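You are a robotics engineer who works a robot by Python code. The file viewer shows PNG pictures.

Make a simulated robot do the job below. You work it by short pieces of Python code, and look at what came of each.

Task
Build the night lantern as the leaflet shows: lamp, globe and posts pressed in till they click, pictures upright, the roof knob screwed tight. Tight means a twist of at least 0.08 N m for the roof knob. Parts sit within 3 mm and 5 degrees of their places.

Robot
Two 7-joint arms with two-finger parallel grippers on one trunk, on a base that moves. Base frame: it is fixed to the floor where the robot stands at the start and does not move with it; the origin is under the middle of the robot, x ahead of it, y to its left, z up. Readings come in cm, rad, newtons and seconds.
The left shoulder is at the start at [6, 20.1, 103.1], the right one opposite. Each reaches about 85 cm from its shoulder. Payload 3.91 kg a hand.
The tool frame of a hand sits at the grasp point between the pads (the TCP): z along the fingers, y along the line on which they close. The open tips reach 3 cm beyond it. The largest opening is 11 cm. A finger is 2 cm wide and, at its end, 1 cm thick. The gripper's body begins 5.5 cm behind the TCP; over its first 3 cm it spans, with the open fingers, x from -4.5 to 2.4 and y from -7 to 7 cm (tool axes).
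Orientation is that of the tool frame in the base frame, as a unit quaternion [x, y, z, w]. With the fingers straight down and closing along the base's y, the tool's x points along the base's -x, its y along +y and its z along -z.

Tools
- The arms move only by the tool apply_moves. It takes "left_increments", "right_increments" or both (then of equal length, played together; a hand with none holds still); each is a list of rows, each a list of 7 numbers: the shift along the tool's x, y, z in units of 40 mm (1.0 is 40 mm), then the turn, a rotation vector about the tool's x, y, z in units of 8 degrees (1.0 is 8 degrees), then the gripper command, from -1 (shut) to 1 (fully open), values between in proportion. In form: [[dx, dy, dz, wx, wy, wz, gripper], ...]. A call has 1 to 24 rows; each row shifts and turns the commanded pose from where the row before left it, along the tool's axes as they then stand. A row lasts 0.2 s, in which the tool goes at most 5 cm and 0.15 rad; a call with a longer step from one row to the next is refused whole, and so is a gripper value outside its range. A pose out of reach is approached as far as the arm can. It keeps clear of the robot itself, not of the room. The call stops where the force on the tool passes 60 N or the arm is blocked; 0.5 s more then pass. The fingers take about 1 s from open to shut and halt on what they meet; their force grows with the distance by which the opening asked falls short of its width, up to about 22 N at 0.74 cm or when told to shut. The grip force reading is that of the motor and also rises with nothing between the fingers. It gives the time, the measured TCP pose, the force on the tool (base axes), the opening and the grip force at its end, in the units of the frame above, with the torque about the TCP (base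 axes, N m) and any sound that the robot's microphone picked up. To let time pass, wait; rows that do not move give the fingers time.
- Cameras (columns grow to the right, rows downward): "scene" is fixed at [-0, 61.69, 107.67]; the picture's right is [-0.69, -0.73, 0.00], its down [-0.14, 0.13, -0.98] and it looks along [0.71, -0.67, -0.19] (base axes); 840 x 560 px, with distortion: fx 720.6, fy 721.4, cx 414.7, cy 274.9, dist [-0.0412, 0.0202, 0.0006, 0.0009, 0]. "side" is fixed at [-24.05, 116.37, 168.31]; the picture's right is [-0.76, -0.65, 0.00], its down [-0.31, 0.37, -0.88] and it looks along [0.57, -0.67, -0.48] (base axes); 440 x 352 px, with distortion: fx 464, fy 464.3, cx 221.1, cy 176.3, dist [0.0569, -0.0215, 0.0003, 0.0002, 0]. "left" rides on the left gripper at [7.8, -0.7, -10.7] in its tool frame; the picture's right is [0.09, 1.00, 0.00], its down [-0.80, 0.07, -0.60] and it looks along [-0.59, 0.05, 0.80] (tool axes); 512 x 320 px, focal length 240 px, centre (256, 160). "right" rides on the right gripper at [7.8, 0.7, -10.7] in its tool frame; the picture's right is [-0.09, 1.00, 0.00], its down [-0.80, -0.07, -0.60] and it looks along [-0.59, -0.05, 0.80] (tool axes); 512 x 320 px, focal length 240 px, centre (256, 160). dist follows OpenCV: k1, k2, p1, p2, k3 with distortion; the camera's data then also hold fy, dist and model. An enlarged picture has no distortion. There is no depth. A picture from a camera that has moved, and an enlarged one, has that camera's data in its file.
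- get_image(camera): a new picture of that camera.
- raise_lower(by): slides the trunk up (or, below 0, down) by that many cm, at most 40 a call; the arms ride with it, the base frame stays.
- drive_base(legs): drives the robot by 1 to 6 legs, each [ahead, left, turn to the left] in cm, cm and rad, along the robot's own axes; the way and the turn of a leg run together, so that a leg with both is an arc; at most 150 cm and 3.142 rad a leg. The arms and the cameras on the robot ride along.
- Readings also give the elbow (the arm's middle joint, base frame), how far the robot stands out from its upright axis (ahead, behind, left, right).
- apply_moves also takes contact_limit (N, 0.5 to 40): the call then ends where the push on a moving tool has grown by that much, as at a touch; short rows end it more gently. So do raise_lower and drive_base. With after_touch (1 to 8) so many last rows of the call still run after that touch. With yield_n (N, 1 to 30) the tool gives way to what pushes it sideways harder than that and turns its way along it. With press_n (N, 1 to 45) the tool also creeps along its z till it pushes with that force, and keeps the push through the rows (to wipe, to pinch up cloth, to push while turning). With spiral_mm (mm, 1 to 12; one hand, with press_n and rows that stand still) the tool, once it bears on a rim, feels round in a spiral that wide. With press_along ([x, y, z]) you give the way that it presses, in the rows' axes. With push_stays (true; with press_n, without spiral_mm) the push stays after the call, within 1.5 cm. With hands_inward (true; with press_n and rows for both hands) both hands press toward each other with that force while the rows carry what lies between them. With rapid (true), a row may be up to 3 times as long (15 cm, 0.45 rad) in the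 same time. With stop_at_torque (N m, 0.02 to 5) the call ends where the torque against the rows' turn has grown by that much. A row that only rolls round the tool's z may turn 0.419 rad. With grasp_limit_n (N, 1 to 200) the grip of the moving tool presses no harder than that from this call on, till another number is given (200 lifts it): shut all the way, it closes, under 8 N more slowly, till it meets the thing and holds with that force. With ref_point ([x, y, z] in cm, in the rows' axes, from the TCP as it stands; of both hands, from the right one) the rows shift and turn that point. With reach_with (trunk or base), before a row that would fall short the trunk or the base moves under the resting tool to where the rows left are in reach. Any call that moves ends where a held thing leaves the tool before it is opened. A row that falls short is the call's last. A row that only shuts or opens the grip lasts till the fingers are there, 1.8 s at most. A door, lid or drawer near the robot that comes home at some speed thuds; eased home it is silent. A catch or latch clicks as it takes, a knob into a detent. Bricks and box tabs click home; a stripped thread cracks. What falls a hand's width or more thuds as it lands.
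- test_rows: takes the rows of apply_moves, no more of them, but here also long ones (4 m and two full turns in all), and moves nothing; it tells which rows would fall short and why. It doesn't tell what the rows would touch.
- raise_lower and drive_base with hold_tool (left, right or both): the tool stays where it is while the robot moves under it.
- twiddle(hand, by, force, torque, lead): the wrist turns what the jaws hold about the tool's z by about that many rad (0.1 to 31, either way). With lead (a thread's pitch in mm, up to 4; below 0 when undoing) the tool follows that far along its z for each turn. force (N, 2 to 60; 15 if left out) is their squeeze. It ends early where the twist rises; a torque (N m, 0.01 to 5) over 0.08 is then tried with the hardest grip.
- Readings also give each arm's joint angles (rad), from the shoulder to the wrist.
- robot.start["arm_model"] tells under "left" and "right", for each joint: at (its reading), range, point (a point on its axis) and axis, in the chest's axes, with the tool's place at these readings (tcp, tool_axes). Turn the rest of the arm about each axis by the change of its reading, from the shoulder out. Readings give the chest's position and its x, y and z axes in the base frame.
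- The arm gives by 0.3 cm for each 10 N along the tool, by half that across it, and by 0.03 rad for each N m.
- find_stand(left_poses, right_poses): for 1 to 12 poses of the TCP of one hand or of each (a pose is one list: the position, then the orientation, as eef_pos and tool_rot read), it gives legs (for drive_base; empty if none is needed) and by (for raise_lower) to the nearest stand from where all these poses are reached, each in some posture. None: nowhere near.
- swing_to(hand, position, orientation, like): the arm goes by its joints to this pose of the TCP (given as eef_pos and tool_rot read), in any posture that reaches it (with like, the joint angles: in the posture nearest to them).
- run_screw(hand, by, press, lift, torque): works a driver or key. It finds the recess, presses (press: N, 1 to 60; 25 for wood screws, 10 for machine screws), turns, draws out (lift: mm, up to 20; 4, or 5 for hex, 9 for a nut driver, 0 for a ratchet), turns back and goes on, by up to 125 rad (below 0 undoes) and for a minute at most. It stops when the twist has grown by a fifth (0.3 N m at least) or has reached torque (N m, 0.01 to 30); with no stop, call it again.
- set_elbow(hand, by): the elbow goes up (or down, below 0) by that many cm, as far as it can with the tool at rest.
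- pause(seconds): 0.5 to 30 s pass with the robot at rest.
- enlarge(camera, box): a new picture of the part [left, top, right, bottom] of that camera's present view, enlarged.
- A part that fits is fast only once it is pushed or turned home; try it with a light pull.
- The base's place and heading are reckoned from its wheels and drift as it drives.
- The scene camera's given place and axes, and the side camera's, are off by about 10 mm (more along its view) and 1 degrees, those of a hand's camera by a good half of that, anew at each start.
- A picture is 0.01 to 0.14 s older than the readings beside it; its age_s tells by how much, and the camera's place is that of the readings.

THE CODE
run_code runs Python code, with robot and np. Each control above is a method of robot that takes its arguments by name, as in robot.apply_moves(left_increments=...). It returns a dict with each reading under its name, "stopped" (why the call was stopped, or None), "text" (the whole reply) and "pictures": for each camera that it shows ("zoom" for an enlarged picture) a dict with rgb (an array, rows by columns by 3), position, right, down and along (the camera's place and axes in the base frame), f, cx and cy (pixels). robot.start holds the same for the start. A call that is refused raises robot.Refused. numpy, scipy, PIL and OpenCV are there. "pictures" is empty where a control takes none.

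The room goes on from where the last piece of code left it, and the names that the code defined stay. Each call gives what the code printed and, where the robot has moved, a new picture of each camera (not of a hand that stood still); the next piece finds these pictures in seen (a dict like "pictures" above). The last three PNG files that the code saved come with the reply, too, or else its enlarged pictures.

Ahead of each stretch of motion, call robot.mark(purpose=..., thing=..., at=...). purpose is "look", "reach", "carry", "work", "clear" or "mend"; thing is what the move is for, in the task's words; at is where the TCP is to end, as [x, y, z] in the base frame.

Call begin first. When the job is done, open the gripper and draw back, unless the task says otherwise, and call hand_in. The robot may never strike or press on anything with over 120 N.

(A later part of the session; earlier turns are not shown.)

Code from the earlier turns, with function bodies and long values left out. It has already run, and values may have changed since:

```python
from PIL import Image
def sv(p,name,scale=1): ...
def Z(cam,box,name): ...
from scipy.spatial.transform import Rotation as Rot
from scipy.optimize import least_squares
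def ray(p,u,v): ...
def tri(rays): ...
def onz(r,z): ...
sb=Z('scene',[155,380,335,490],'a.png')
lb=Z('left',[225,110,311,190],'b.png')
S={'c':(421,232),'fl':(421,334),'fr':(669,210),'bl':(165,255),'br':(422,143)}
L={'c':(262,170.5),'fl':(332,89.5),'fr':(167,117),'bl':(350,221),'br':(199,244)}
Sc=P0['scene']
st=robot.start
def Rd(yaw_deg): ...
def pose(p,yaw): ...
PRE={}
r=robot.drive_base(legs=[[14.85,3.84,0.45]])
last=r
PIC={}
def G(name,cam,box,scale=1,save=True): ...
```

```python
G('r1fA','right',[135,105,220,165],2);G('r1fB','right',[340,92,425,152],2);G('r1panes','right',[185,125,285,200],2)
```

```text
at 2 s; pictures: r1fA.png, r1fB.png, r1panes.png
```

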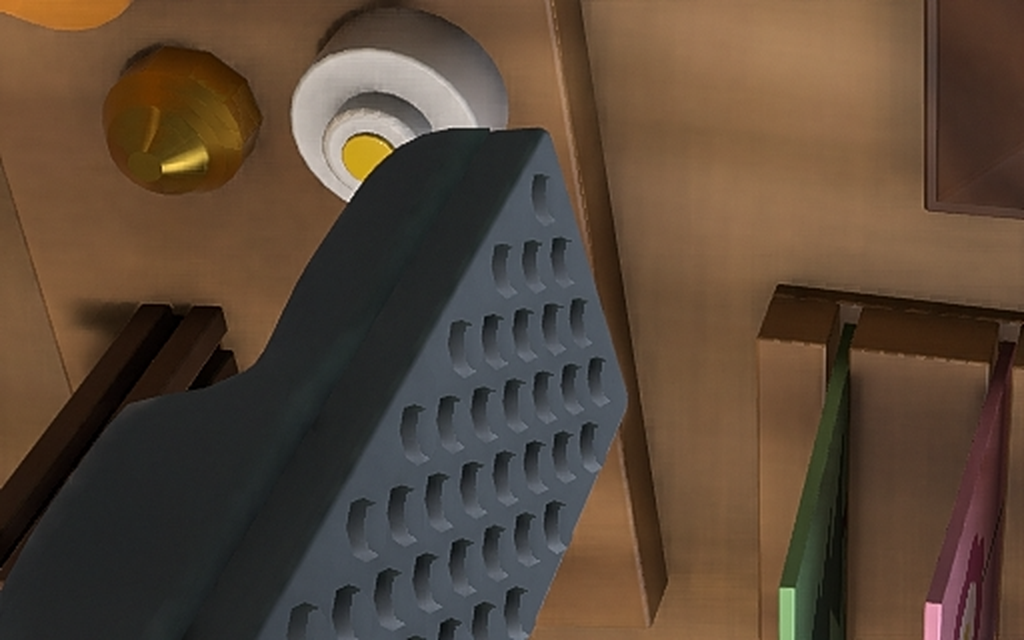

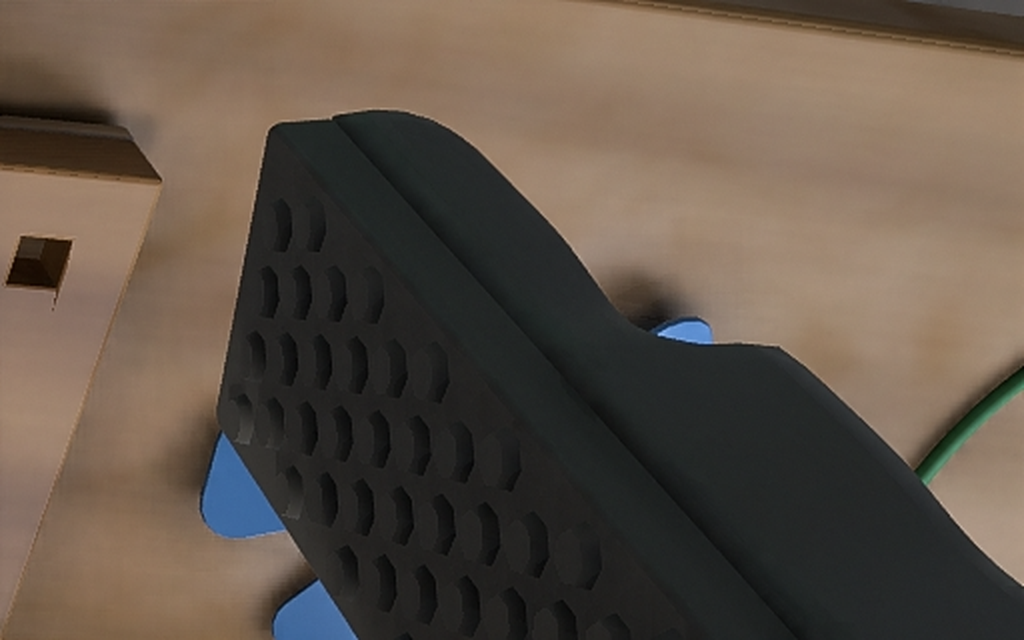

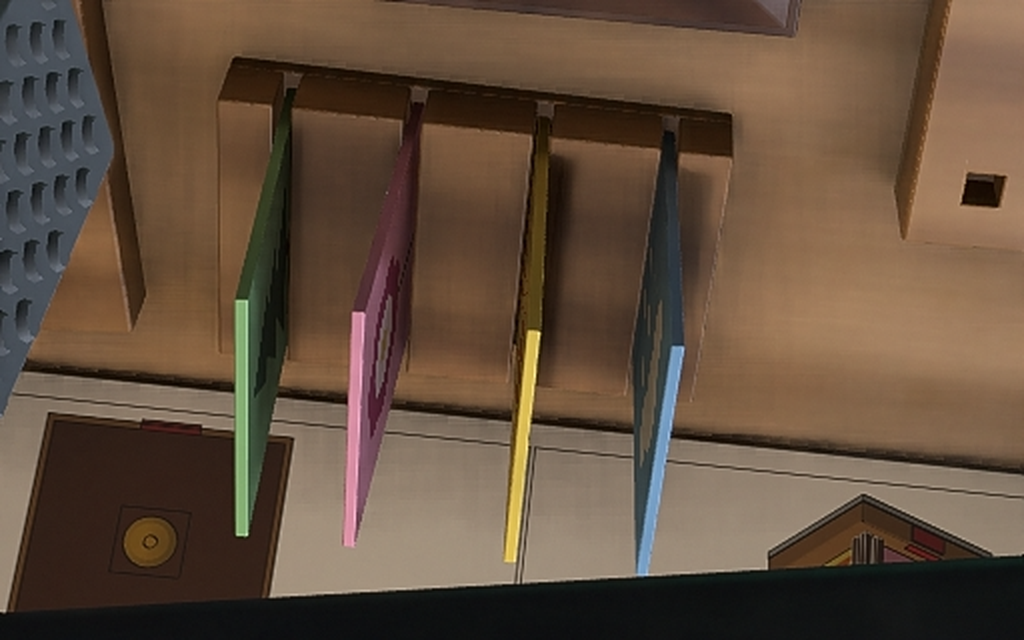

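```python
G('sTray','scene',[325,278,465,372]);G('sRoof','scene',[290,358,430,452]);G('sPanes','scene',[225,305,365,399])
```

```text
at 2 s; pictures: sTray.png, sRoof.png, sPanes.png
```

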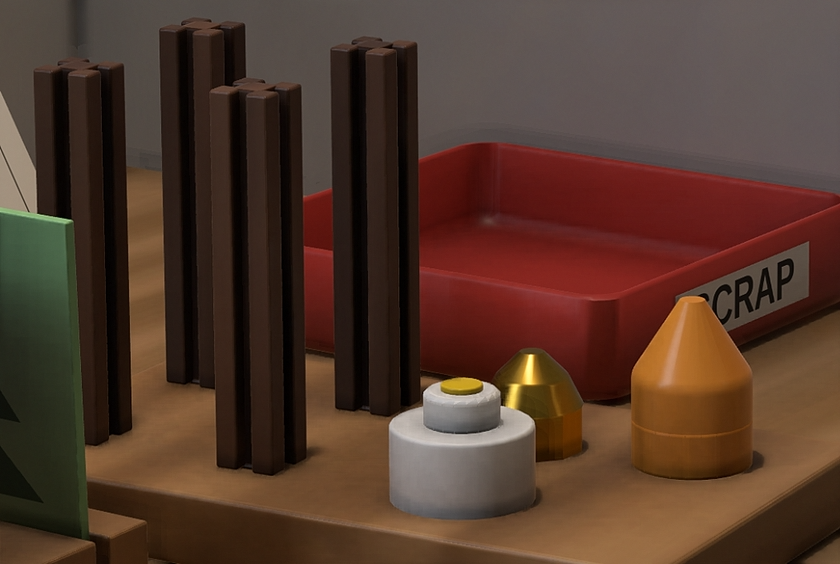

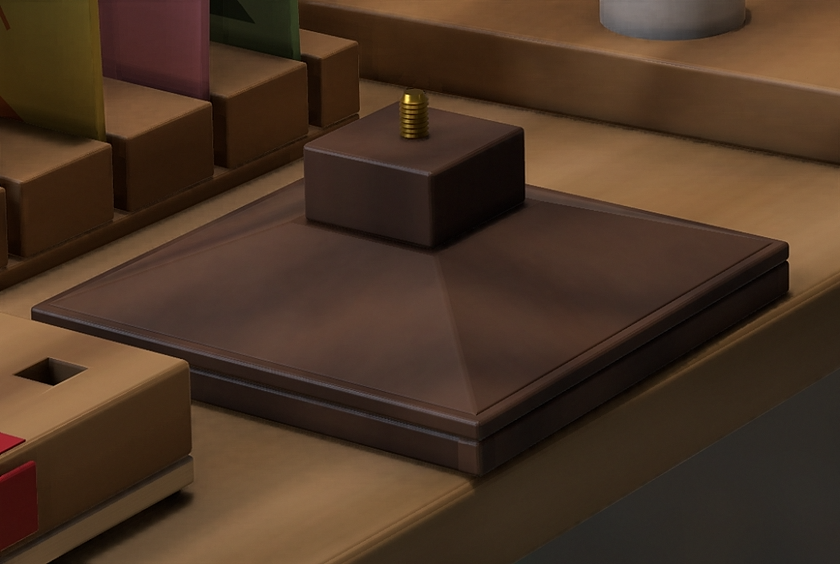

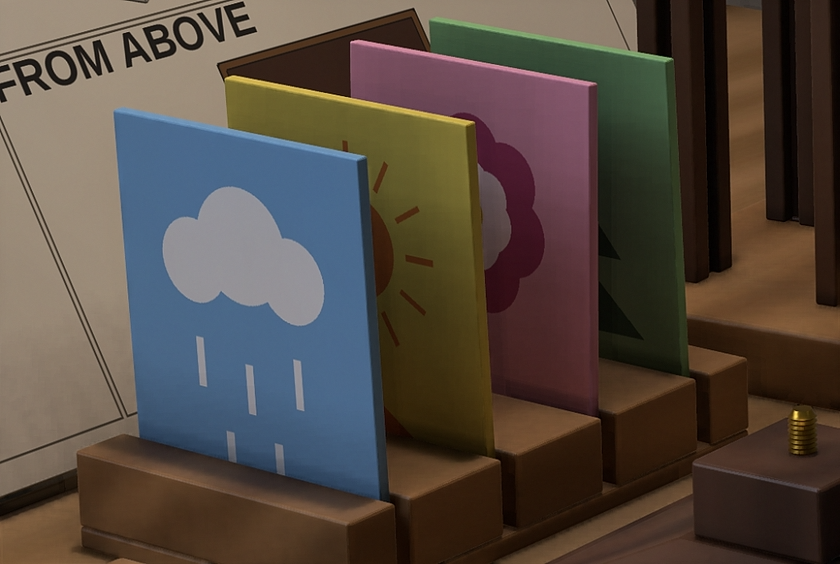

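```python
for h,n in [('right','r1base'),('right','r1fA'),('left','l1base')]:
    c=PIC[n];p=np.array(last[h+'_eef_pos']);R=Rot.from_quat(last[h+'_tool_rot']).as_matrix()
    print(h,c['position'],R.T@(c['position']-p),R.T@c['right'],R.T@c['down'],R.T@c['along'])
st0=dict((k,v) for k,v in st.items() if k not in('pictures','text'))
for n,cam in [('sL','scene'),('sR','scene'),('lb','left'),('sb','scene'),('lparts','left'),('rparts','right')]:
    p=dict(PRE[n]);p['cam']=cam;p['state']=st0;PIC[n]=p
OBS=[]  # (pic,point,u,v,sigma px)
def ob(pic,d,scale=1,sig=1.0):
    for k,(u,v) in d.items(): OBS.append((pic,k,u/scale,v/scale,sig))
ob('r1base',dict(fr=(347,175.5),fl=(744.5,212.5),c=(499.3,370),br=(273,514),bl=(635.5,545.5)),2,0.6)
ob('l1base',dict(fr=(289.5,157),fl=(686.2,251.5),c=(513.8,378.8),br=(355,496.2),bl=(708,572.5)),2,0.6)
ob('sb',S,1,0.8);ob('lb',L,1,0.8)
ob('r1roof',dict(stud=(517,346)),2,0.7);ob('sRoof',dict(stud=(414,91)),1,1.2)
ob('r1roof',dict(bo_fr=(460,267),bo_fl=(586,277),bo_bl=(577,391)),2,1.5);ob('sRoof',dict(bo_fl=(430,174),bo_fr=(524,128),bo_bl=(304,146)),1,2.5)
ob('r1tray',dict(globe=(326.5,316),knob=(449,463),lamp=(641,455)),2,0.8);ob('sTray',dict(globe=(693,299),knob=(531,351),lamp=(461,384)),1,1.2)
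ob('r1panes',dict(g_f=(242,301),g_b=(242,535),p_f=(358.5,312),p_b=(349,546),y_f=(533.5,332),y_b=(510.5,561),b_f=(677.5,347)),2,0.8)
ob('sPanes',dict(b_f=(363,157),y_f=(471,122),y_b=(229,76),p_f=(593,83),p_b=(354,41),g_f=(670,58),g_b=(433,18)),1,1.5)
# tool points: ('T',hand,sx,sy)
def T(h,sx,sy): return ('T',h,sx,sy)
ob('r1fA',{T('right',1,-1):(546,128),T('right',-1,-1):(628,408)},2,2);ob('r1fB',{T('right',1,1):(271,126),T('right',-1,1):(217,417)},2,2)
ob('s1R',{T('right',-1,-1):(443,465),T('right',1,-1):(546,465),T('right',1,1):(319,478)},1,1.5)
ob('s1L',{T('left',-1,-1):(612,402),T('left',1,-1):(706,404),T('left',1,1):(118,473)},1,1.5)
ob('sL',{T('left',-1,-1):(613,478),T('left',1,-1):(675,481),T('left',1,1):(262,507)},1,1.5)
ob('sR',{T('right',-1,-1):(471,489),T('right',1,-1):(558,491),T('right',1,1):(307,498)},1,1.5)
MOUNT={'right':(np.array([7.8,0.7,-10.75]),np.array([[-0.0872,0.9962,0],[-0.8013,-0.0701,-0.5941],[-0.5918,-0.0518,0.8044]]).T),
       'left':(np.array([7.8,-0.7,-10.75]),np.array([[0.0872,0.9962,0],[-0.8013,0.0701,-0.5941],[-0.5918,0.0518,0.8044]]).T)}
def camR(p): return Rot.from_matrix(np.array([p['right'],p['down'],p['along']]).T).as_matrix()
for h in MOUNT: MOUNT[h]=(MOUNT[h][0],Rot.from_matrix(MOUNT[h][1]).as_matrix())
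def skey(p,h): return (h,round(p['state']['time'],2)) if not(h=='left' and p['state']['time']>1) else ('left',2.0)
def rv(v): return Rot.from_rotvec(v).as_matrix()
class BA:
    def __init__(s):
        s.idx={};s.x0=[];s.sg=[];s.hand={}
        def add(k,x,sg):
            if k in s.idx: return
            s.idx[k]=slice(len(s.x0),len(s.x0)+len(x));s.x0+=list(x);s.sg+=list(sg)
        add('scene',[0]*6,[.8,.8,1.2,.015,.015,.015]);add('right',[0]*6,[.45,.45,.6,.009,.009,.009]);add('left',[0]*6,[.45,.45,.6,.009,.009,.009])
        add('odo',[0,0,0],[.3,.3,.006]);add('pad',[1,0,3],[.05,.08,.06])
        pts={}
        for pic,k,u,v,sg in OBS:
            p=PIC[pic]
            hs=[p['cam']] if p['cam'] in MOUNT else []
            if isinstance(k,tuple): hs.append(k[1])
            else: pts.setdefault(k,[]).append(ray(p,u,v))
            for h in hs:
                key=skey(p,h)
                if key not in s.hand:
                    s.hand[key]=(np.array(p['state'][h+'_eef_pos']),Rot.from_quat(p['state'][h+'_tool_rot']).as_matrix(),p['state'][h+'_gripper_width'])
                    add(key,[0]*6,[.08]*3+[.002]*3)
        for k,rs in pts.items():
            add(k,tri(rs)[0] if len(rs)>1 else onz(rs[0],80),[50]*3)
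        s.x0=np.array(s.x0,float);s.sg=np.array(s.sg,float);s.x=s.x0.copy()
    def tool(s,key,x):
        p,R,w=s.hand[key];d=x[s.idx[key]];p=p+d[:3];R=rv(d[3:])@R
        if key[1]<1:
            o=x[s.idx['odo']];Q=rv([0,0,o[2]]);p=Q@p+[o[0],o[1],0];R=Q@R
        return p,R,w
    def cam(s,p,x=None,tool=None):
        x=s.x if x is None else x
        d=x[s.idx[p['cam']]]
        if p['cam'] in MOUNT:
            key=skey(p,p['cam'])
            if tool is not None: tp,tR=tool
            elif key in s.hand: tp,tR,_=s.tool(key,x)
            else: tp,tR=np.array(p['state'][p['cam']+'_eef_pos']),Rot.from_quat(p['state'][p['cam']+'_tool_rot']).as_matrix()
            m,M=MOUNT[p['cam']];c=tp+tR@m;R=tR@M
        else: c=np.array(p['position']);R=camR(p)
        return c+R@d[:3],R@rv(d[3:])
    def proj(s,p,X,x=None,tool=None):
        c,R=s.cam(p,x,tool);q=(np.asarray(X,float)-c)@R
        return np.stack([p['cx']+p['f']*q[...,0]/q[...,2],p['cy']+p['f']*q[...,1]/q[...,2]],-1)
    def ray(s,p,u,v,tool=None):
        c,R=s.cam(p,None,tool);d=R@[(u-p['cx'])/p['f'],(v-p['cy'])/p['f'],1];return c,d/np.linalg.norm(d)
    def res(s,x):
        out=[]
        for pic,k,u,v,sg in OBS:
            p=PIC[pic]
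            if isinstance(k,tuple):
                tp,tR,w=s.tool(skey(p,k[1]),x);a=x[s.idx['pad']];X=tp+tR@[k[2]*a[0],k[3]*(w/2+a[1]),a[2]]
            else: X=x[s.idx[k]]
            out+=list((s.proj(p,X,x)-[u,v])/sg)
        if 'c' in s.idx:
            for k in ['fl','fr','bl','br']: out.append((x[s.idx[k]][2]-x[s.idx['c']][2])/0.01)
        return np.r_[out,(x-s.x0)/s.sg]
    def solve(s,verbose=True):
        r=least_squares(s.res,s.x,x_scale=np.minimum(s.sg,1));s.x=r.x;s.cov=np.linalg.inv(r.jac.T@r.jac)
        if verbose:
            print('chi2',2*r.cost,'n',2*len(OBS))
            for i,o in enumerate(OBS):
                e=r.fun[2*i:2*i+2]
                if np.abs(e).max()>2: print('  outlier',o[:2],e)
            for k,i in s.idx.items(): print(k,s.x[i],'+-',np.sqrt(np.diag(s.cov)[i]))
        return s
    def __getitem__(s,k): return s.x[s.idx[k]].copy()
B=BA().solve()
```

```text
right [ 43.88   8.87 120.15] [  7.742   0.766 -10.81 ] [-0.088  0.996 -0.   ] [-0.802 -0.071 -0.594] [-0.591 -0.052  0.805]
right [ 43.88   8.87 120.15] [  7.742   0.766 -10.81 ] [-0.088  0.996 -0.   ] [-0.802 -0.071 -0.594] [-0.591 -0.052  0.805]
left [ 37.23  43.59 117.56] [  7.654  -0.753 -10.651] [ 0.089  0.996 -0.001] [-0.801  0.071 -0.595] [-0.593  0.053  0.804]
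chi2 30.275469786518524 n 128
scene [ 0.708  0.211 -1.89  -0.    -0.017  0.001] +- [0.178 0.127 0.194 0.002 0.002 0.002]
right [-0.831  0.39   0.24  -0.003 -0.002 -0.006] +- [0.07  0.064 0.079 0.003 0.004 0.002]
left [-0.322 -0.555  0.039  0.003 -0.006  0.012] +- [0.188 0.217 0.158 0.005 0.004 0.003]
odo [0.154 0.106 0.007] +- [0.114 0.152 0.002]
pad [0.974 0.076 2.996] +- [0.01  0.021 0.059]
('right', 2.0) [-0.024 -0.01  -0.005  0.     0.    -0.001] +- [0.073 0.074 0.045 0.002 0.002 0.002]
('left', 2.0) [ 0.024  0.002 -0.016 -0.     0.    -0.   ] +- [0.074 0.073 0.055 0.002 0.002 0.002]
('left', 0.0) [-0.022 -0.01  -0.01   0.001 -0.    -0.   ] +- [0.072 0.075 0.044 0.002 0.002 0.002]
('right', 0.0) [ 0.033  0.017  0.031  0.    -0.     0.   ] +- [0.072 0.078 0.06  0.002 0.002 0.002]
fr [60.634 22.741 77.591] +- [0.155 0.102 0.132]
fl [58.498 30.41  77.592] +- [0.156 0.097 0.132]
c [63.399 27.657 77.592] +- [0.166 0.102 0.133]
br [68.318 24.877 77.592] +- [0.179 0.11  0.133]
bl [66.185 32.563 77.593] +- [0.178 0.105 0.134]
stud [63.008 12.558 79.889] +- [0.149 0.112 0.124]
bo_fr [61.946 10.666 78.949] +- [0.162 0.126 0.138]
bo_fl [61.161 13.626 78.913] +- [0.16  0.12  0.136]
bo_bl [64.077 14.486 78.929] +- [0.17  0.123 0.14 ]
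globe [68.642 -6.463 80.752] +- [0.188 0.178 0.138]
knob [72.117 -4.458 79.144] +- [0.209 0.181 0.147]
lamp [70.3   -0.665 79.476] +- [0.191 0.16  0.14 ]
g_f [72.908  8.423 84.487] +- [0.18  0.13  0.127]
g_b [79.764 10.077 84.441] +- [0.216 0.14  0.137]
p_f [72.316 10.88  84.464] +- [0.174 0.123 0.125]
p_b [79.19  12.545 84.43 ] +- [0.209 0.134 0.135]
y_f [71.428 14.604 84.471] +- [0.167 0.115 0.123]
y_b [78.231 16.294 84.466] +- [0.2   0.126 0.133]
b_f [70.67  17.7   84.467] +- [0.163 0.11  0.122]
at 2 s; pictures: none, as the robot has not moved
```

```python
def onplane(r,P,n):
    o,d=r;n=np.array(n,float);return o+d*((np.array(P)-o)@n)/(d@n)
def atdepth(pic,u,v,P,off=0):
    p=PIC[pic];c,_=B.cam(p);n=np.array(P)-c;n[2]=0;n/=np.linalg.norm(n)
    X=onplane(B.ray(p,u,v),np.array(P)+n*off,n);lat=np.array([n[1],-n[0],0])
    return round(float((X-P)@lat),3),round(float(X[2]),3)
Pl=B['lamp']
print('lamp sides',atdepth('sTray',389,470,Pl),atdepth('sTray',536,470,Pl),'boss',atdepth('sTray',423,405,Pl),atdepth('sTray',501,405,Pl))
print('lamp bottom',atdepth('sTray',463,519,Pl,-1.6),'body top',atdepth('sTray',463,446,Pl,-1.6),'boss bottom',atdepth('sTray',462,433,Pl,-.85),'boss top',atdepth('sTray',462,404,Pl,-.85))
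Pg=B['globe']
print('globe sides',atdepth('sTray',631,420,Pg),atdepth('sTray',753,420,Pg),'bottom',atdepth('sTray',692,478,Pg,-1.4),'line',atdepth('sTray',692,437,Pg,-1.4),'shoulder',atdepth('sTray',752,371,Pg))
Pk=B['knob']
print('knob',atdepth('sTray',583,420,Pk),'bottom',atdepth('sTray',545,461,Pk,-1.15),'shoulder',atdepth('sTray',582,399,Pk))
Ps=B['stud']
print('stud',atdepth('sRoof',401,115,Ps),atdepth('sRoof',428,115,Ps),atdepth('sRoof',414,139,Ps,-.25))
Pb=B['bo_fl'];print('boss bottom',atdepth('sRoof',432,248,Pb))
print('roof corner',tri([B.ray(PIC['sRoof'],481,422),B.ray(PIC['r1roof'],761/2,96/2)]),tri([B.ray(PIC['sRoof'],789,243),B.ray(PIC['r1roof'],316/2,51/2)]),tri([B.ray(PIC['sRoof'],32,308),B.ray(PIC['r1roof'],706/2,483/2)]))
X=tri([B.ray(PIC['sRoof'],481,422),B.ray(PIC['r1roof'],761/2,96/2)])[0]
print('roof rim',atdepth('sRoof',481,440,X),atdepth('sRoof',481,477,X))
X=onz(B.ray(PIC['sb'],420,385),B['c'][2]);print('base corner',X,atdepth('sb',428,490,X))
for q in [(325,150),(377,153),(369,201),(317,198),(468,331),(549,338),(530,409),(450,402)]: print(onz(B.ray(PIC['r1base'],q[0]/2,q[1]/2),B['c'][2]))
```

```text
lamp sides (-1.703, 77.435) (1.697, 77.4) boss (-0.902, 78.989) (0.897, 78.971)
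lamp bottom (-0.001, 76.76) body top (0.013, 78.493) boss bottom (-0.008, 78.57) boss top (-0.003, 79.26)
globe sides (-1.453, 77.772) (1.44, 77.791) bottom (-0.002, 76.793) line (-0.005, 77.794) shoulder (1.41, 78.996)
knob (1.241, 77.419) bottom (0.321, 76.76) shoulder (1.218, 77.944)
stud (-0.267, 79.399) (0.268, 79.381) (-0.019, 78.978)
boss bottom (0.008, 77.398)
roof corner (array([56.405, 16.297, 76.077]), [0.04141616033591086, 0.04141616033592673]) (array([59.268,  5.952, 76.044]), [0.04760113243051434, 0.047601132430508876]) (array([66.752, 19.22 , 76.05 ]), [0.004732949604092949, 0.004732949604099292])
roof rim (0.033, 75.711) (0.022, 74.987)
base corner [56.303 31.653 77.592] (0.047, 75.249)
[60.299 22.095 77.592]
[59.991 23.065 77.592]
[60.959 23.391 77.592]
[61.271 22.408 77.592]
[62.826 26.614 77.592]
[62.37  28.236 77.592]
[63.994 28.716 77.592]
[64.448 27.079 77.592]
at 2 s; pictures: none, as the robot has not moved
```

```python
ZT=76.78
posts0={}
for n,(nb,lb_,rb,nt) in dict(A=((269,475),(217,466),(306,459),(263,95)),Bp=((386,417),(335,408),(420,403),(382,52)),C=((96,446),None,(132,430),(84,73)),D=(None,(167,381),None,(208,33))).items():
    print(n,[None if q is None else onz(B.ray(PIC['sTray'],*q),ZT) for q in (nb,lb_,rb)])
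    if nb: 
        X=onz(B.ray(PIC['sTray'],*nb),ZT);print('  top',atdepth('sTray',*nt,X))
print('tray corners',[onz(B.ray(PIC['r1tray'],q[0]/2,q[1]/2),ZT) for q in [(214,87),(764,107)]],onz(B.ray(PIC['r1fA'],650/2,626/2),ZT))
print('post B bottom',[onz(B.ray(PIC['r1fA'],q[0]/2,q[1]/2),ZT) for q in [(139,305),(222,308)]])
# leaflet corners
G('l1leaf','left',[0,130,130,300])
for q in [(14,191),(272,174),(107,434)]:
    print(ray(Sc,*q))
```

```text
A [array([74.637,  1.599, 76.78 ]), array([76.026,  2.061, 76.78 ]), array([75.009,  0.17 , 76.78 ])]
  top (0.011, 85.947)
Bp [array([76.318, -3.44 , 76.78 ]), array([77.764, -3.011, 76.78 ]), array([76.649, -4.829, 76.78 ])]
  top (0.005, 85.96)
C [array([79.271,  3.208, 76.78 ]), None, array([79.725,  1.784, 76.78 ])]
  top (-0.062, 85.974)
D [None, array([82.491, -1.409, 76.78 ]), None]
tray corners [array([ 66.85, -10.33,  76.78]), array([63.317, -0.102, 76.78 ])] [81.075  5.964 76.78 ]
post B bottom [array([76.857, -5.008, 76.78 ]), array([76.337, -3.483, 76.78 ])]
(array([ -0.  ,  61.69, 107.67]), array([ 0.968, -0.241, -0.067]))
(array([ -0.  ,  61.69, 107.67]), array([ 0.846, -0.531, -0.054]))
(array([ -0.  ,  61.69, 107.67]), array([ 0.88 , -0.296, -0.37 ]))
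at 2 s; pictures: l1leaf.png
```

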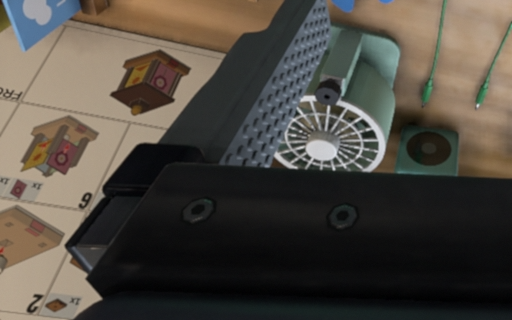

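```python
from PIL import ImageDraw
def overlay(p,lines,name,scale=1,tool=None,col=(0,255,0)):
    im=Image.fromarray(p['rgb']).resize((int(p['rgb'].shape[1]*scale),int(p['rgb'].shape[0]*scale)),Image.LANCZOS);d=ImageDraw.Draw(im)
    for ln in lines:
        q=B.proj(p,np.array(ln,float).reshape(-1,3),tool=tool)*scale-0.5
        if len(q)==1:
            u,v=q[0];d.line([u-5,v,u+5,v],fill=col);d.line([u,v-5,u,v+5],fill=col)
        else: d.line([tuple(a) for a in q],fill=col)
    im.save(name)
p=G('s1body','scene',[370,0,510,94],save=False)
tp,tR,_=B.tool(('right',2.0),B.x)
def rect(x0,x1,y0,y1,z): return [tp+tR@[x,y,z] for x,y in [(x0,y0),(x1,y0),(x1,y1),(x0,y1),(x0,y0)]]
overlay(p,[rect(-4.5,2.4,-7,7,-5.5),rect(-4.5,2.4,-7,7,-8.5)],'a.png')
p=G('s1Lbody','scene',[0,0,200,130])
G('sideL','side',[155,130,235,230],2)
```

```text
at 2 s; pictures: a.png, s1Lbody.png, sideL.png
```

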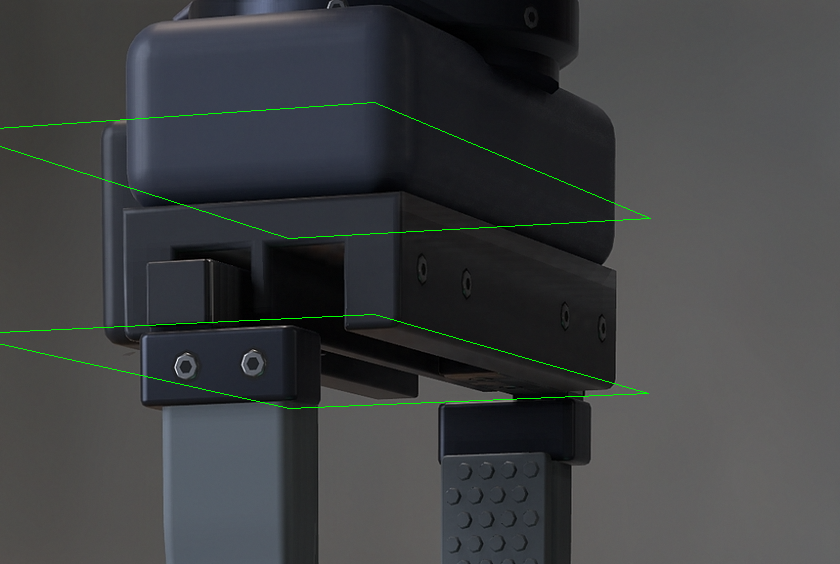

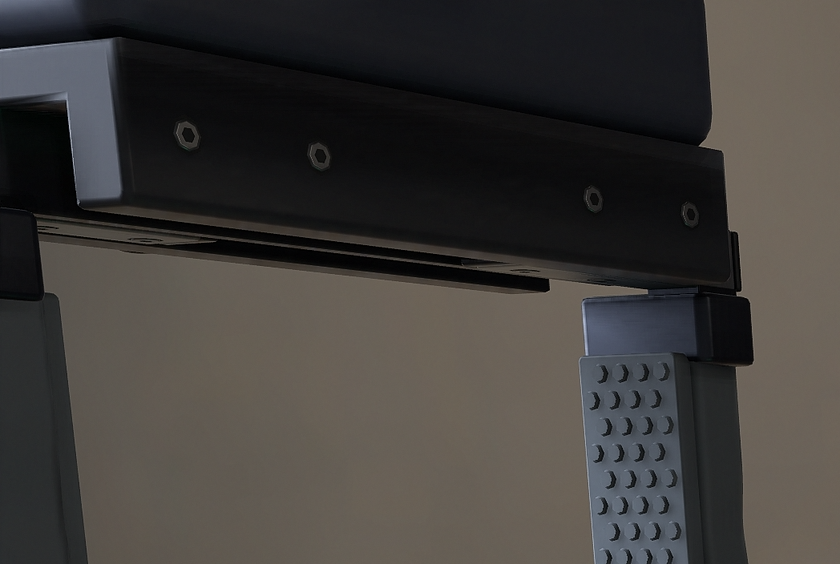

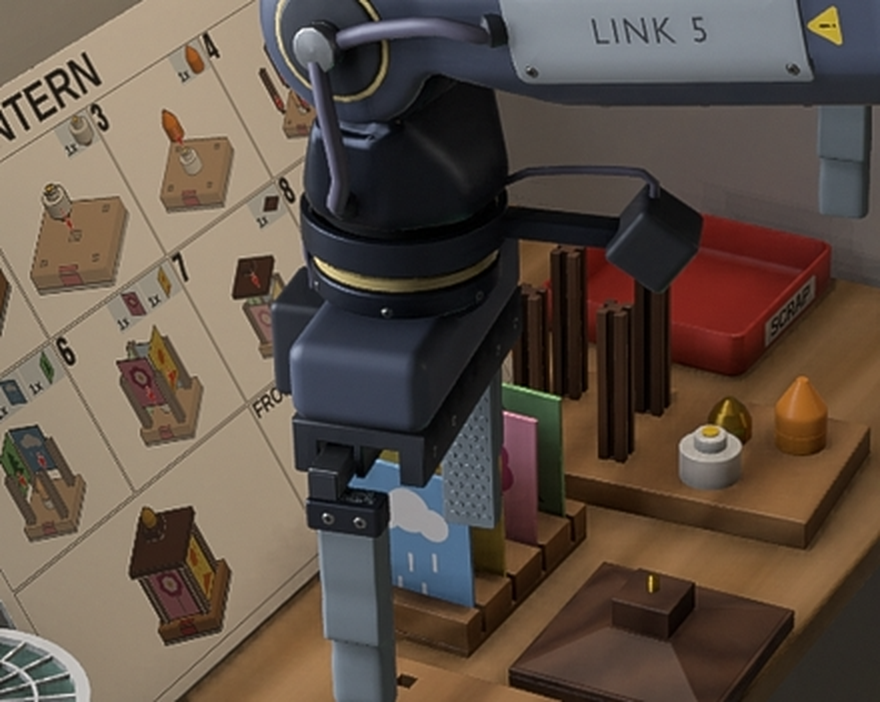

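```python
from scipy.spatial.transform import Slerp
from scipy.interpolate import CubicSpline, PchipInterpolator
def RR(yaw,tilt=0,roll=0):
    return (Rd(yaw)*Rot.from_euler('y',-tilt,degrees=True)*Rot.from_euler('x',roll,degrees=True)).as_matrix()
def gcmd(w): return float(np.clip(2*w/11-1,-1,1))
CMD={'p':np.array(last['right_eef_pos']),'R':Rot.from_quat(last['right_tool_rot']).as_matrix(),'g':1.0}
def meas(r=None):
    r=r or last
    return np.array(r['right_eef_pos']),Rot.from_quat(r['right_tool_rot']).as_matrix()
def rows_from(ps,Rs,gs):
    p,R=CMD['p'].copy(),CMD['R'].copy();rows=[]
    for q,Q,g in zip(ps,Rs,gs):
        d=R.T@(q-p)/4;w=Rot.from_matrix(R.T@Q).as_rotvec()/np.radians(8)
        rows.append([float(a) for a in (*d,*w,g)]);p,R=q,Q
    return rows
def path(wps,R1=None,g1=None,vmax=4.0,wmax=0.13,rspan=(0,1),gspan=(0,0.7),blend=3.0,acc=1.3,nmin=2):
    # polyline with rounded corners, eased speed
    P=[CMD['p'].copy()]+[np.array(w,float) for w in wps]
    pts=[P[0]]
    for i in range(1,len(P)-1):
        a,b,c=P[i-1],P[i],P[i+1];la=np.linalg.norm(b-a);lc=np.linalg.norm(c-b)
        r1=min(blend,la/2);r2=min(blend,lc/2);s=b+(a-b)/max(la,1e-9)*r1;e=b+(c-b)/max(lc,1e-9)*r2
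        for t in np.linspace(0,1,12): pts.append((1-t)**2*s+2*t*(1-t)*b+t*t*e)
    pts.append(P[-1]);pts=np.array(pts);sl=np.r_[0,np.cumsum(np.linalg.norm(np.diff(pts,axis=0),axis=1)+1e-9)];Ltot=sl[-1]
    R0=CMD['R'];R1=R0 if R1 is None else R1;w=Rot.from_matrix(R0.T@R1).as_rotvec();ang=np.linalg.norm(w)
    g0=CMD['g'];g1=g0 if g1 is None else g1
    for n in range(nmin,60):
        k=np.arange(1,n+1);ramp=max(1,min(n/2,vmax/acc));v=np.minimum(np.minimum((k-0.3)/ramp,(n+0.7-k)/ramp),1);f=np.cumsum(v)/v.sum()
        fr=np.clip((f-rspan[0])/(rspan[1]-rspan[0]),0,1)
        st_=np.diff(np.r_[0,f])*Ltot
        if st_.max()<=vmax and np.diff(np.r_[0,fr]).max()*ang<=wmax and np.abs(np.diff(np.r_[0,st_,0])).max()<=acc*1.2: break
    ps=[np.array([np.interp(x*Ltot,sl,pts[:,j]) for j in range(3)]) for x in f]
    Rs=[R0@rv(w*x) for x in fr]
    gs=[g0+(g1-g0)*float(np.clip((x-gspan[0])/(gspan[1]-gspan[0]),0,1)) for x in f]
    return ps,Rs,gs
def show(r):
    p,R=meas(r)
    print('t',r['time'],'pos',p,'d_cmd',p-CMD['p'],'drot',np.degrees(Rot.from_matrix(R@CMD['R'].T).as_rotvec()).round(2),'F',r['right_force'],'M',r['right_moment'],'w',r['right_gripper_width'],'gf',r['right_grip_force'],'stopped',r['stopped'])
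    known=('time','left_','right_eef','right_tool','right_force:','right_moment','right_gri','right_elbow','trunk','robot x','stands','chest')
    for ln in r['text'].split('\n'):
        if not ln.startswith(known): print('   ',ln)
def play(ps,Rs,gs,**kw):
    global last
    i=0
    while i<len(ps):
        j=min(i+24,len(ps))
        r=robot.apply_moves(right_increments=rows_from(ps[i:j],Rs[i:j],gs[i:j]),**kw);last=r
        CMD.update(p=np.array(ps[j-1]),R=Rs[j-1],g=gs[j-1]);show(r);i=j
        if r['stopped']: break
    return r
def go(wps,R1=None,g1=None,kw={},**k): return play(*path(wps,R1,g1,**k),**kw)
def test(wps,R1=None,**k):
    ps,Rs,gs=path(wps,R1,**k);print(len(ps),robot.test_rows(right_increments=rows_from(ps,Rs,gs)[:24])['text'])
RL=RR(-15,10)
Gl=np.array([*B['lamp'][:2],77.85]);tcpL=Gl-RL@[0,0,2.3]
hov=tcpL+[0,0,4.0]
test([hov+[-1,0.5,5],hov],RL,rspan=(0,0.85))
robot.mark(purpose='reach',thing='lamp',at=tcpL.tolist())
go([hov+[-1,0.5,5],hov],RL,gcmd(4.8),rspan=(0,0.85));
```

```text
12 every row is in reach
t 5.5 pos [69.67 -0.69 84.23] d_cmd [-0.244 -0.129  0.115] drot [-0.17  0.19  0.1 ] F [-0.2, 0.0, -0.3] M [-0.01, 0.01, -0.03] w 4.79 gf 0.0 stopped None
    right_joint angles: [0.014, 0.604, -0.243, 1.843, -0.572, 0.548, 0.958]
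    right joints allow a turn about the tool's z of: [3.316, -4.363]
at 6 s; pictures: scene, right, side
```

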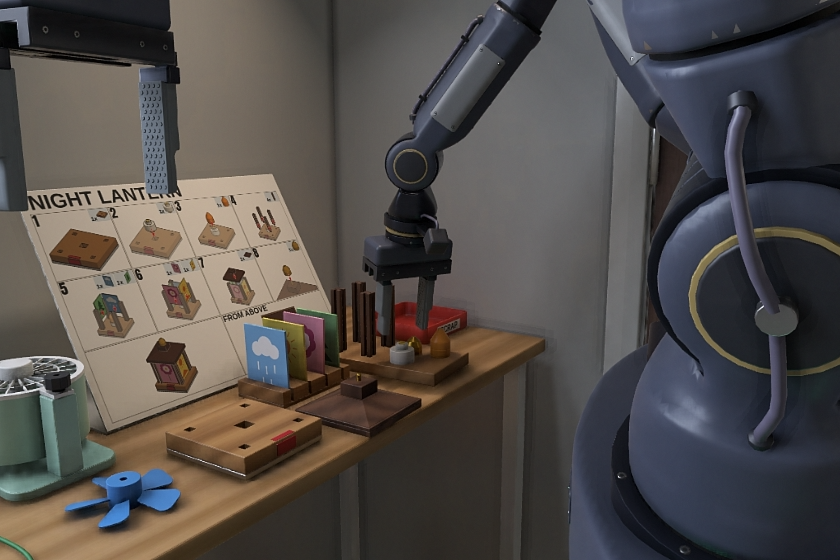

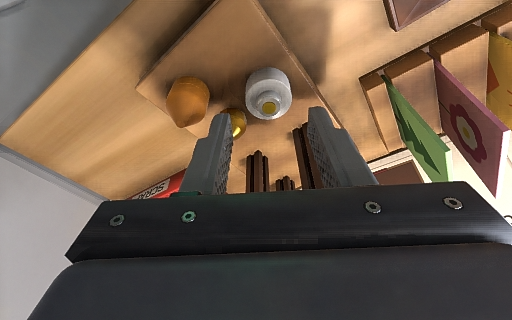

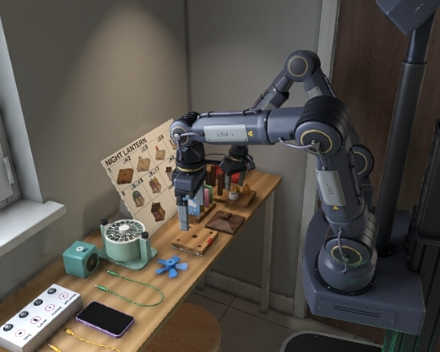

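```python
G('r2a','right',[155,55,345,175],2);G('r2b','right',[350,40,512,200],2);G('s2','scene',[325,278,465,372])
```

```text
at 6 s; pictures: r2a.png, r2b.png, s2.png
```

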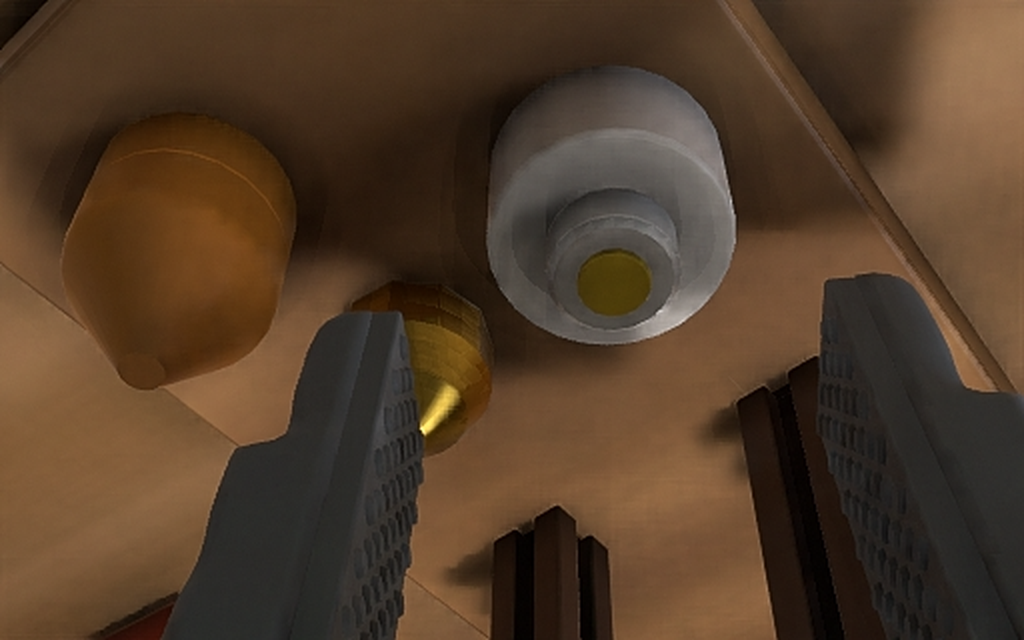

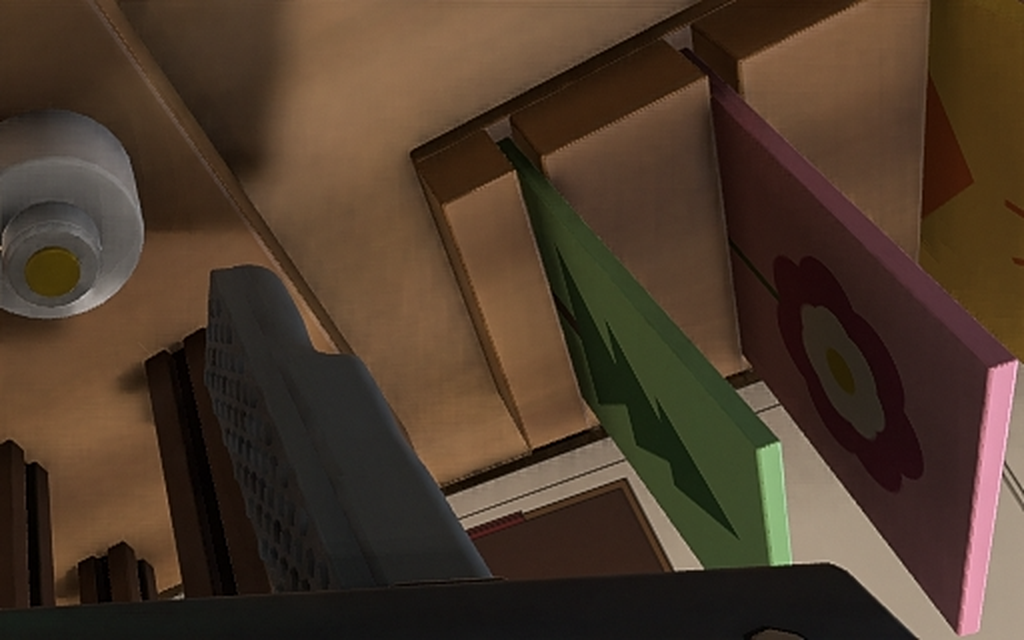

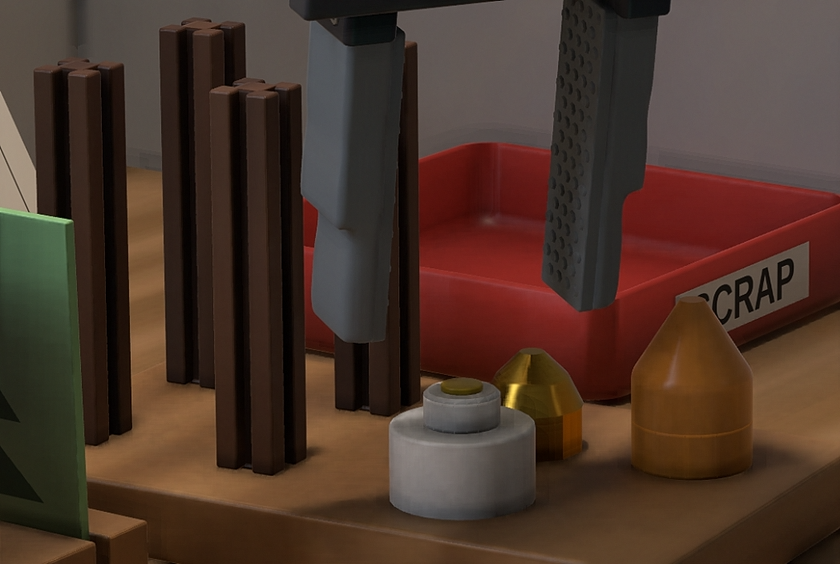

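```python
ob('r2a',dict(lamp=(614.5,283.5),globe=(141,371)),2,0.7)
ob('r2a',{T('right',1,-1):(401,311),T('right',1,1):(825,279)},2,1.5)
ob('r2b',dict(g_f=(768,444),p_f=(1002,364),p_b=(970,632)),2,1.0)
ob('s2',{T('right',-1,-1):(542,279),T('right',1,-1):(581,311),T('right',1,1):(384,341)},1,1.5)
B=BA().solve()
tp,tR,_=B.tool(('right',round(last['time'],2)),B.x);print('true',tp,'cmd',CMD['p'],'cam-derived',PIC['r2a']['position']-meas()[1]@MOUNT['right'][0])
print(np.degrees(Rot.from_matrix(tR@CMD['R'].T).as_rotvec()))
```

```text
chi2 37.34276635582507 n 148
scene [ 0.663  0.233 -1.936  0.    -0.016  0.   ] +- [0.157 0.12  0.157 0.001 0.002 0.002]
right [-0.858  0.44   0.175 -0.    -0.001 -0.005] +- [0.043 0.055 0.063 0.003 0.002 0.001]
left [-0.249 -0.599 -0.012  0.004 -0.007  0.013] +- [0.173 0.213 0.152 0.004 0.004 0.003]
odo [0.119 0.075 0.006] +- [0.105 0.148 0.002]
pad [0.977 0.098 2.997] +- [0.009 0.014 0.059]
('right', 2.0) [-0.048 -0.05  -0.002 -0.     0.    -0.001] +- [0.064 0.059 0.04  0.002 0.002 0.002]
('left', 2.0) [ 0.036 -0.004 -0.04  -0.     0.     0.   ] +- [0.072 0.067 0.053 0.002 0.002 0.002]
('left', 0.0) [-0.003  0.    -0.016  0.    -0.     0.   ] +- [0.07  0.074 0.041 0.002 0.002 0.002]
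('right', 0.0) [ 0.011  0.005  0.059 -0.    -0.     0.   ] +- [0.07  0.077 0.055 0.002 0.002 0.002]
('right', 5.5) [ 0.015  0.047 -0.     0.001  0.    -0.001] +- [0.067 0.066 0.061 0.002 0.002 0.002]
fr [60.532 22.723 77.593] +- [0.075 0.062 0.09 ]
fl [58.395 30.398 77.595] +- [0.081 0.065 0.09 ]
c [63.296 27.639 77.594] +- [0.08  0.066 0.09 ]
br [68.212 24.854 77.594] +- [0.083 0.069 0.091]
bl [66.08  32.543 77.595] +- [0.087 0.073 0.091]
stud [62.915 12.526 79.888] +- [0.074 0.063 0.089]
bo_fr [61.85  10.634 78.95 ] +- [0.098 0.081 0.105]
bo_fl [61.066 13.598 78.914] +- [0.097 0.079 0.104]
bo_bl [63.982 14.456 78.928] +- [0.103 0.081 0.106]
globe [68.536 -6.507 80.762] +- [0.081 0.079 0.096]
knob [72.    -4.496 79.154] +- [0.095 0.085 0.1  ]
lamp [70.186 -0.704 79.482] +- [0.079 0.07  0.095]
g_f [72.832  8.365 84.454] +- [0.077 0.066 0.091]
g_b [79.662 10.036 84.436] +- [0.1   0.079 0.1  ]
p_f [72.24  10.832 84.447] +- [0.076 0.066 0.09 ]
p_b [79.062 12.521 84.443] +- [0.09  0.074 0.096]
y_f [71.343 14.566 84.464] +- [0.081 0.068 0.092]
y_b [78.136 16.254 84.457] +- [0.094 0.076 0.098]
b_f [70.586 17.665 84.459] +- [0.08  0.067 0.091]
true [69.685 -0.643 84.23 ] cmd [69.914 -0.561 84.115] cam-derived [69.927 -0.619 84.108]
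[-0.128  0.192  0.051]
at 6 s; pictures: none, as the robot has not moved
```

```python
def sync(verbose=True):
    tp,tR,_=B.tool(('right',round(last['time'],2)),B.x)
    if verbose: print('sync',tp-CMD['p'])
    CMD['p']=tp.copy()
def grip(w,**kw):
    g=-1.0 if w is None else gcmd(w)
    return play([CMD['p'].copy()],[CMD['R']],[g],**kw)
sync()
tcpL=np.array([*B['lamp'][:2],77.87])-RL@[0,0,2.3]
go([tcpL+[0,0,2.5],tcpL],vmax=1.5,acc=0.7)
grip(None)
G('r3a','right',[200,70,340,190],2);G('s3','scene',[325,278,465,372])
```

```text
sync [-0.229 -0.082  0.115]
t 6.8 pos [69.89 -0.73 80.08] d_cmd [ 0.089 -0.129 -0.055] drot [-0.17  0.19  0.1 ] F [0.2, 0.2, -0.2] M [-0.01, 0.0, -0.01] w 4.79 gf 0.1 stopped None
    right_joint angles: [0.024, 0.71, -0.278, 1.838, -0.593, 0.44, 0.991]
    right joints allow a turn about the tool's z of: [3.491, -4.363]
t 8.0 pos [69.94 -0.76 80.11] d_cmd [ 0.139 -0.159 -0.025] drot [-0.26  0.32 -0.02] F [-0.3, -0.9, -0.5] M [-0.03, 0.02, 0.01] w 3.24 gf 22.1 stopped None
    right_mean force: [-0.17, -0.08, 0.13]
    right_joint angles: [0.026, 0.71, -0.276, 1.836, -0.592, 0.445, 0.988]
    right joints allow a turn about the tool's z of: [3.491, -4.363]
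at 8 s; pictures: scene, right, side, r3a.png, s3.png
```

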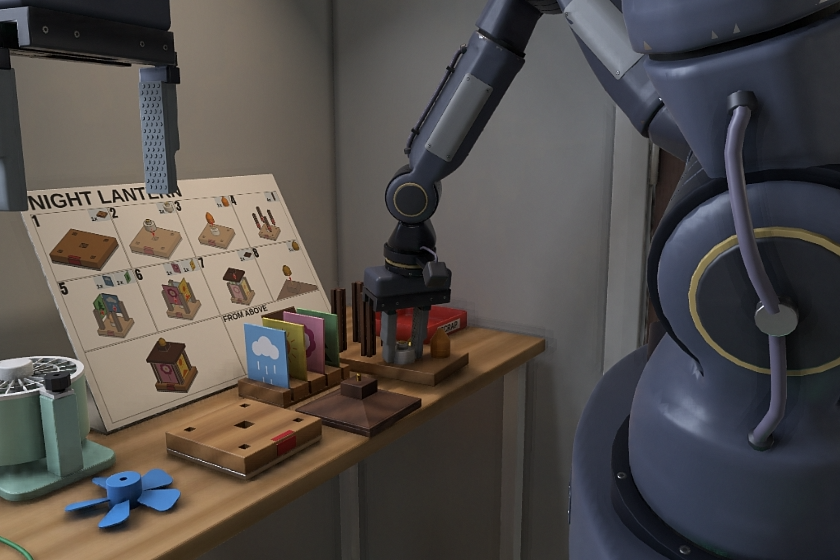

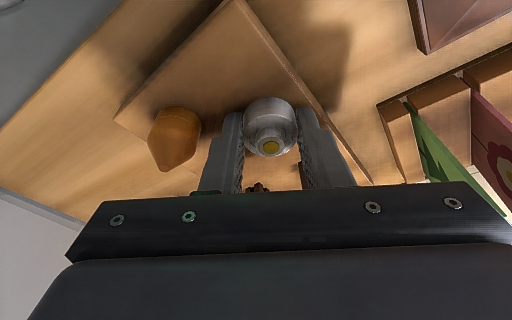

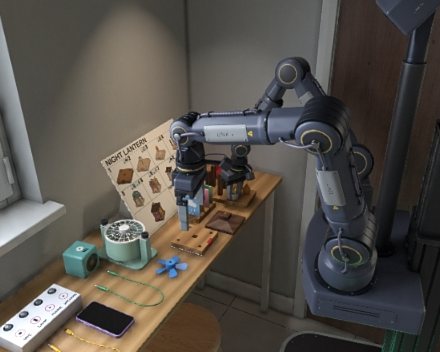

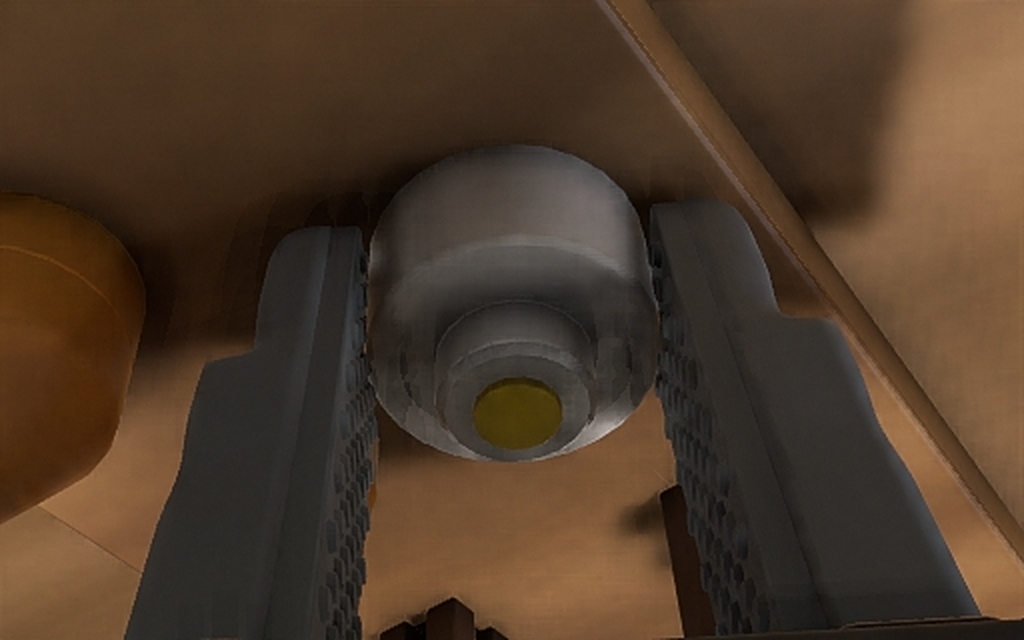

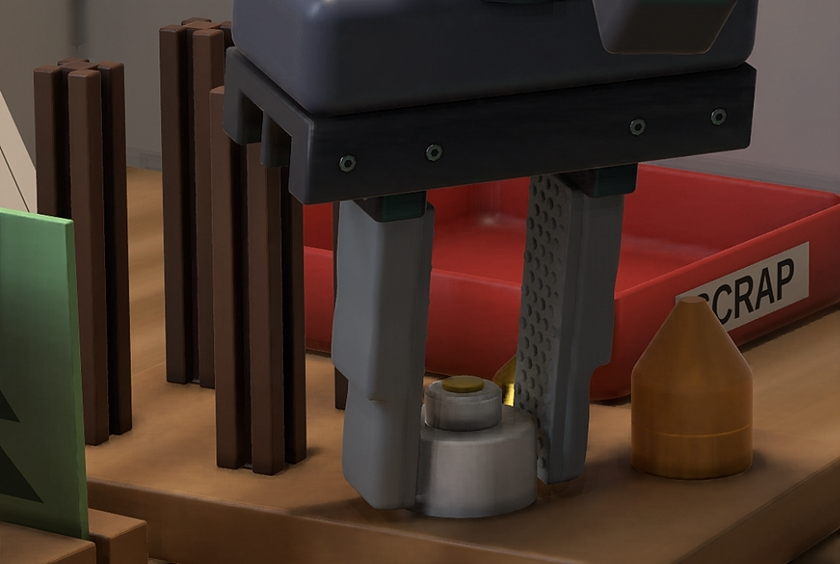

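```python
YB=15.55
lampT=CMD['R'].T@(np.array([*B['lamp'][:2],ZT])-CMD['p'])  # lamp underside centre in tool frame
R2=RR(YB,10)
C=B['c']
seat=C-R2@lampT
hov=seat+[0,0,2.3]
robot.mark(purpose='carry',thing='lamp',at=seat.tolist())
p0=CMD['p'].copy()
go([p0+[0,0,6.5],hov+[0,0,3.5],hov],R2,rspan=(0.2,0.85),blend=3.0)
G('r4a','right',[150,20,390,190],2);G('s4','scene',[165,375,325,482])
```

```text
t 10.8 pos [62.94 27.62 83.24] d_cmd [ 0.029  0.088 -0.009] drot [ 0.07 -0.18 -0.2 ] F [0.1, 0.0, 0.5] M [-0.01, 0.01, 0.04] w 3.24 gf 21.9 stopped None
    right_joint angles: [-0.403, 0.97, -0.049, 1.522, -0.599, 0.71, 0.998]
    right joints allow a turn about the tool's z of: [3.142, -4.363]
at 11 s; pictures: scene, right, side, r4a.png, s4.png
```

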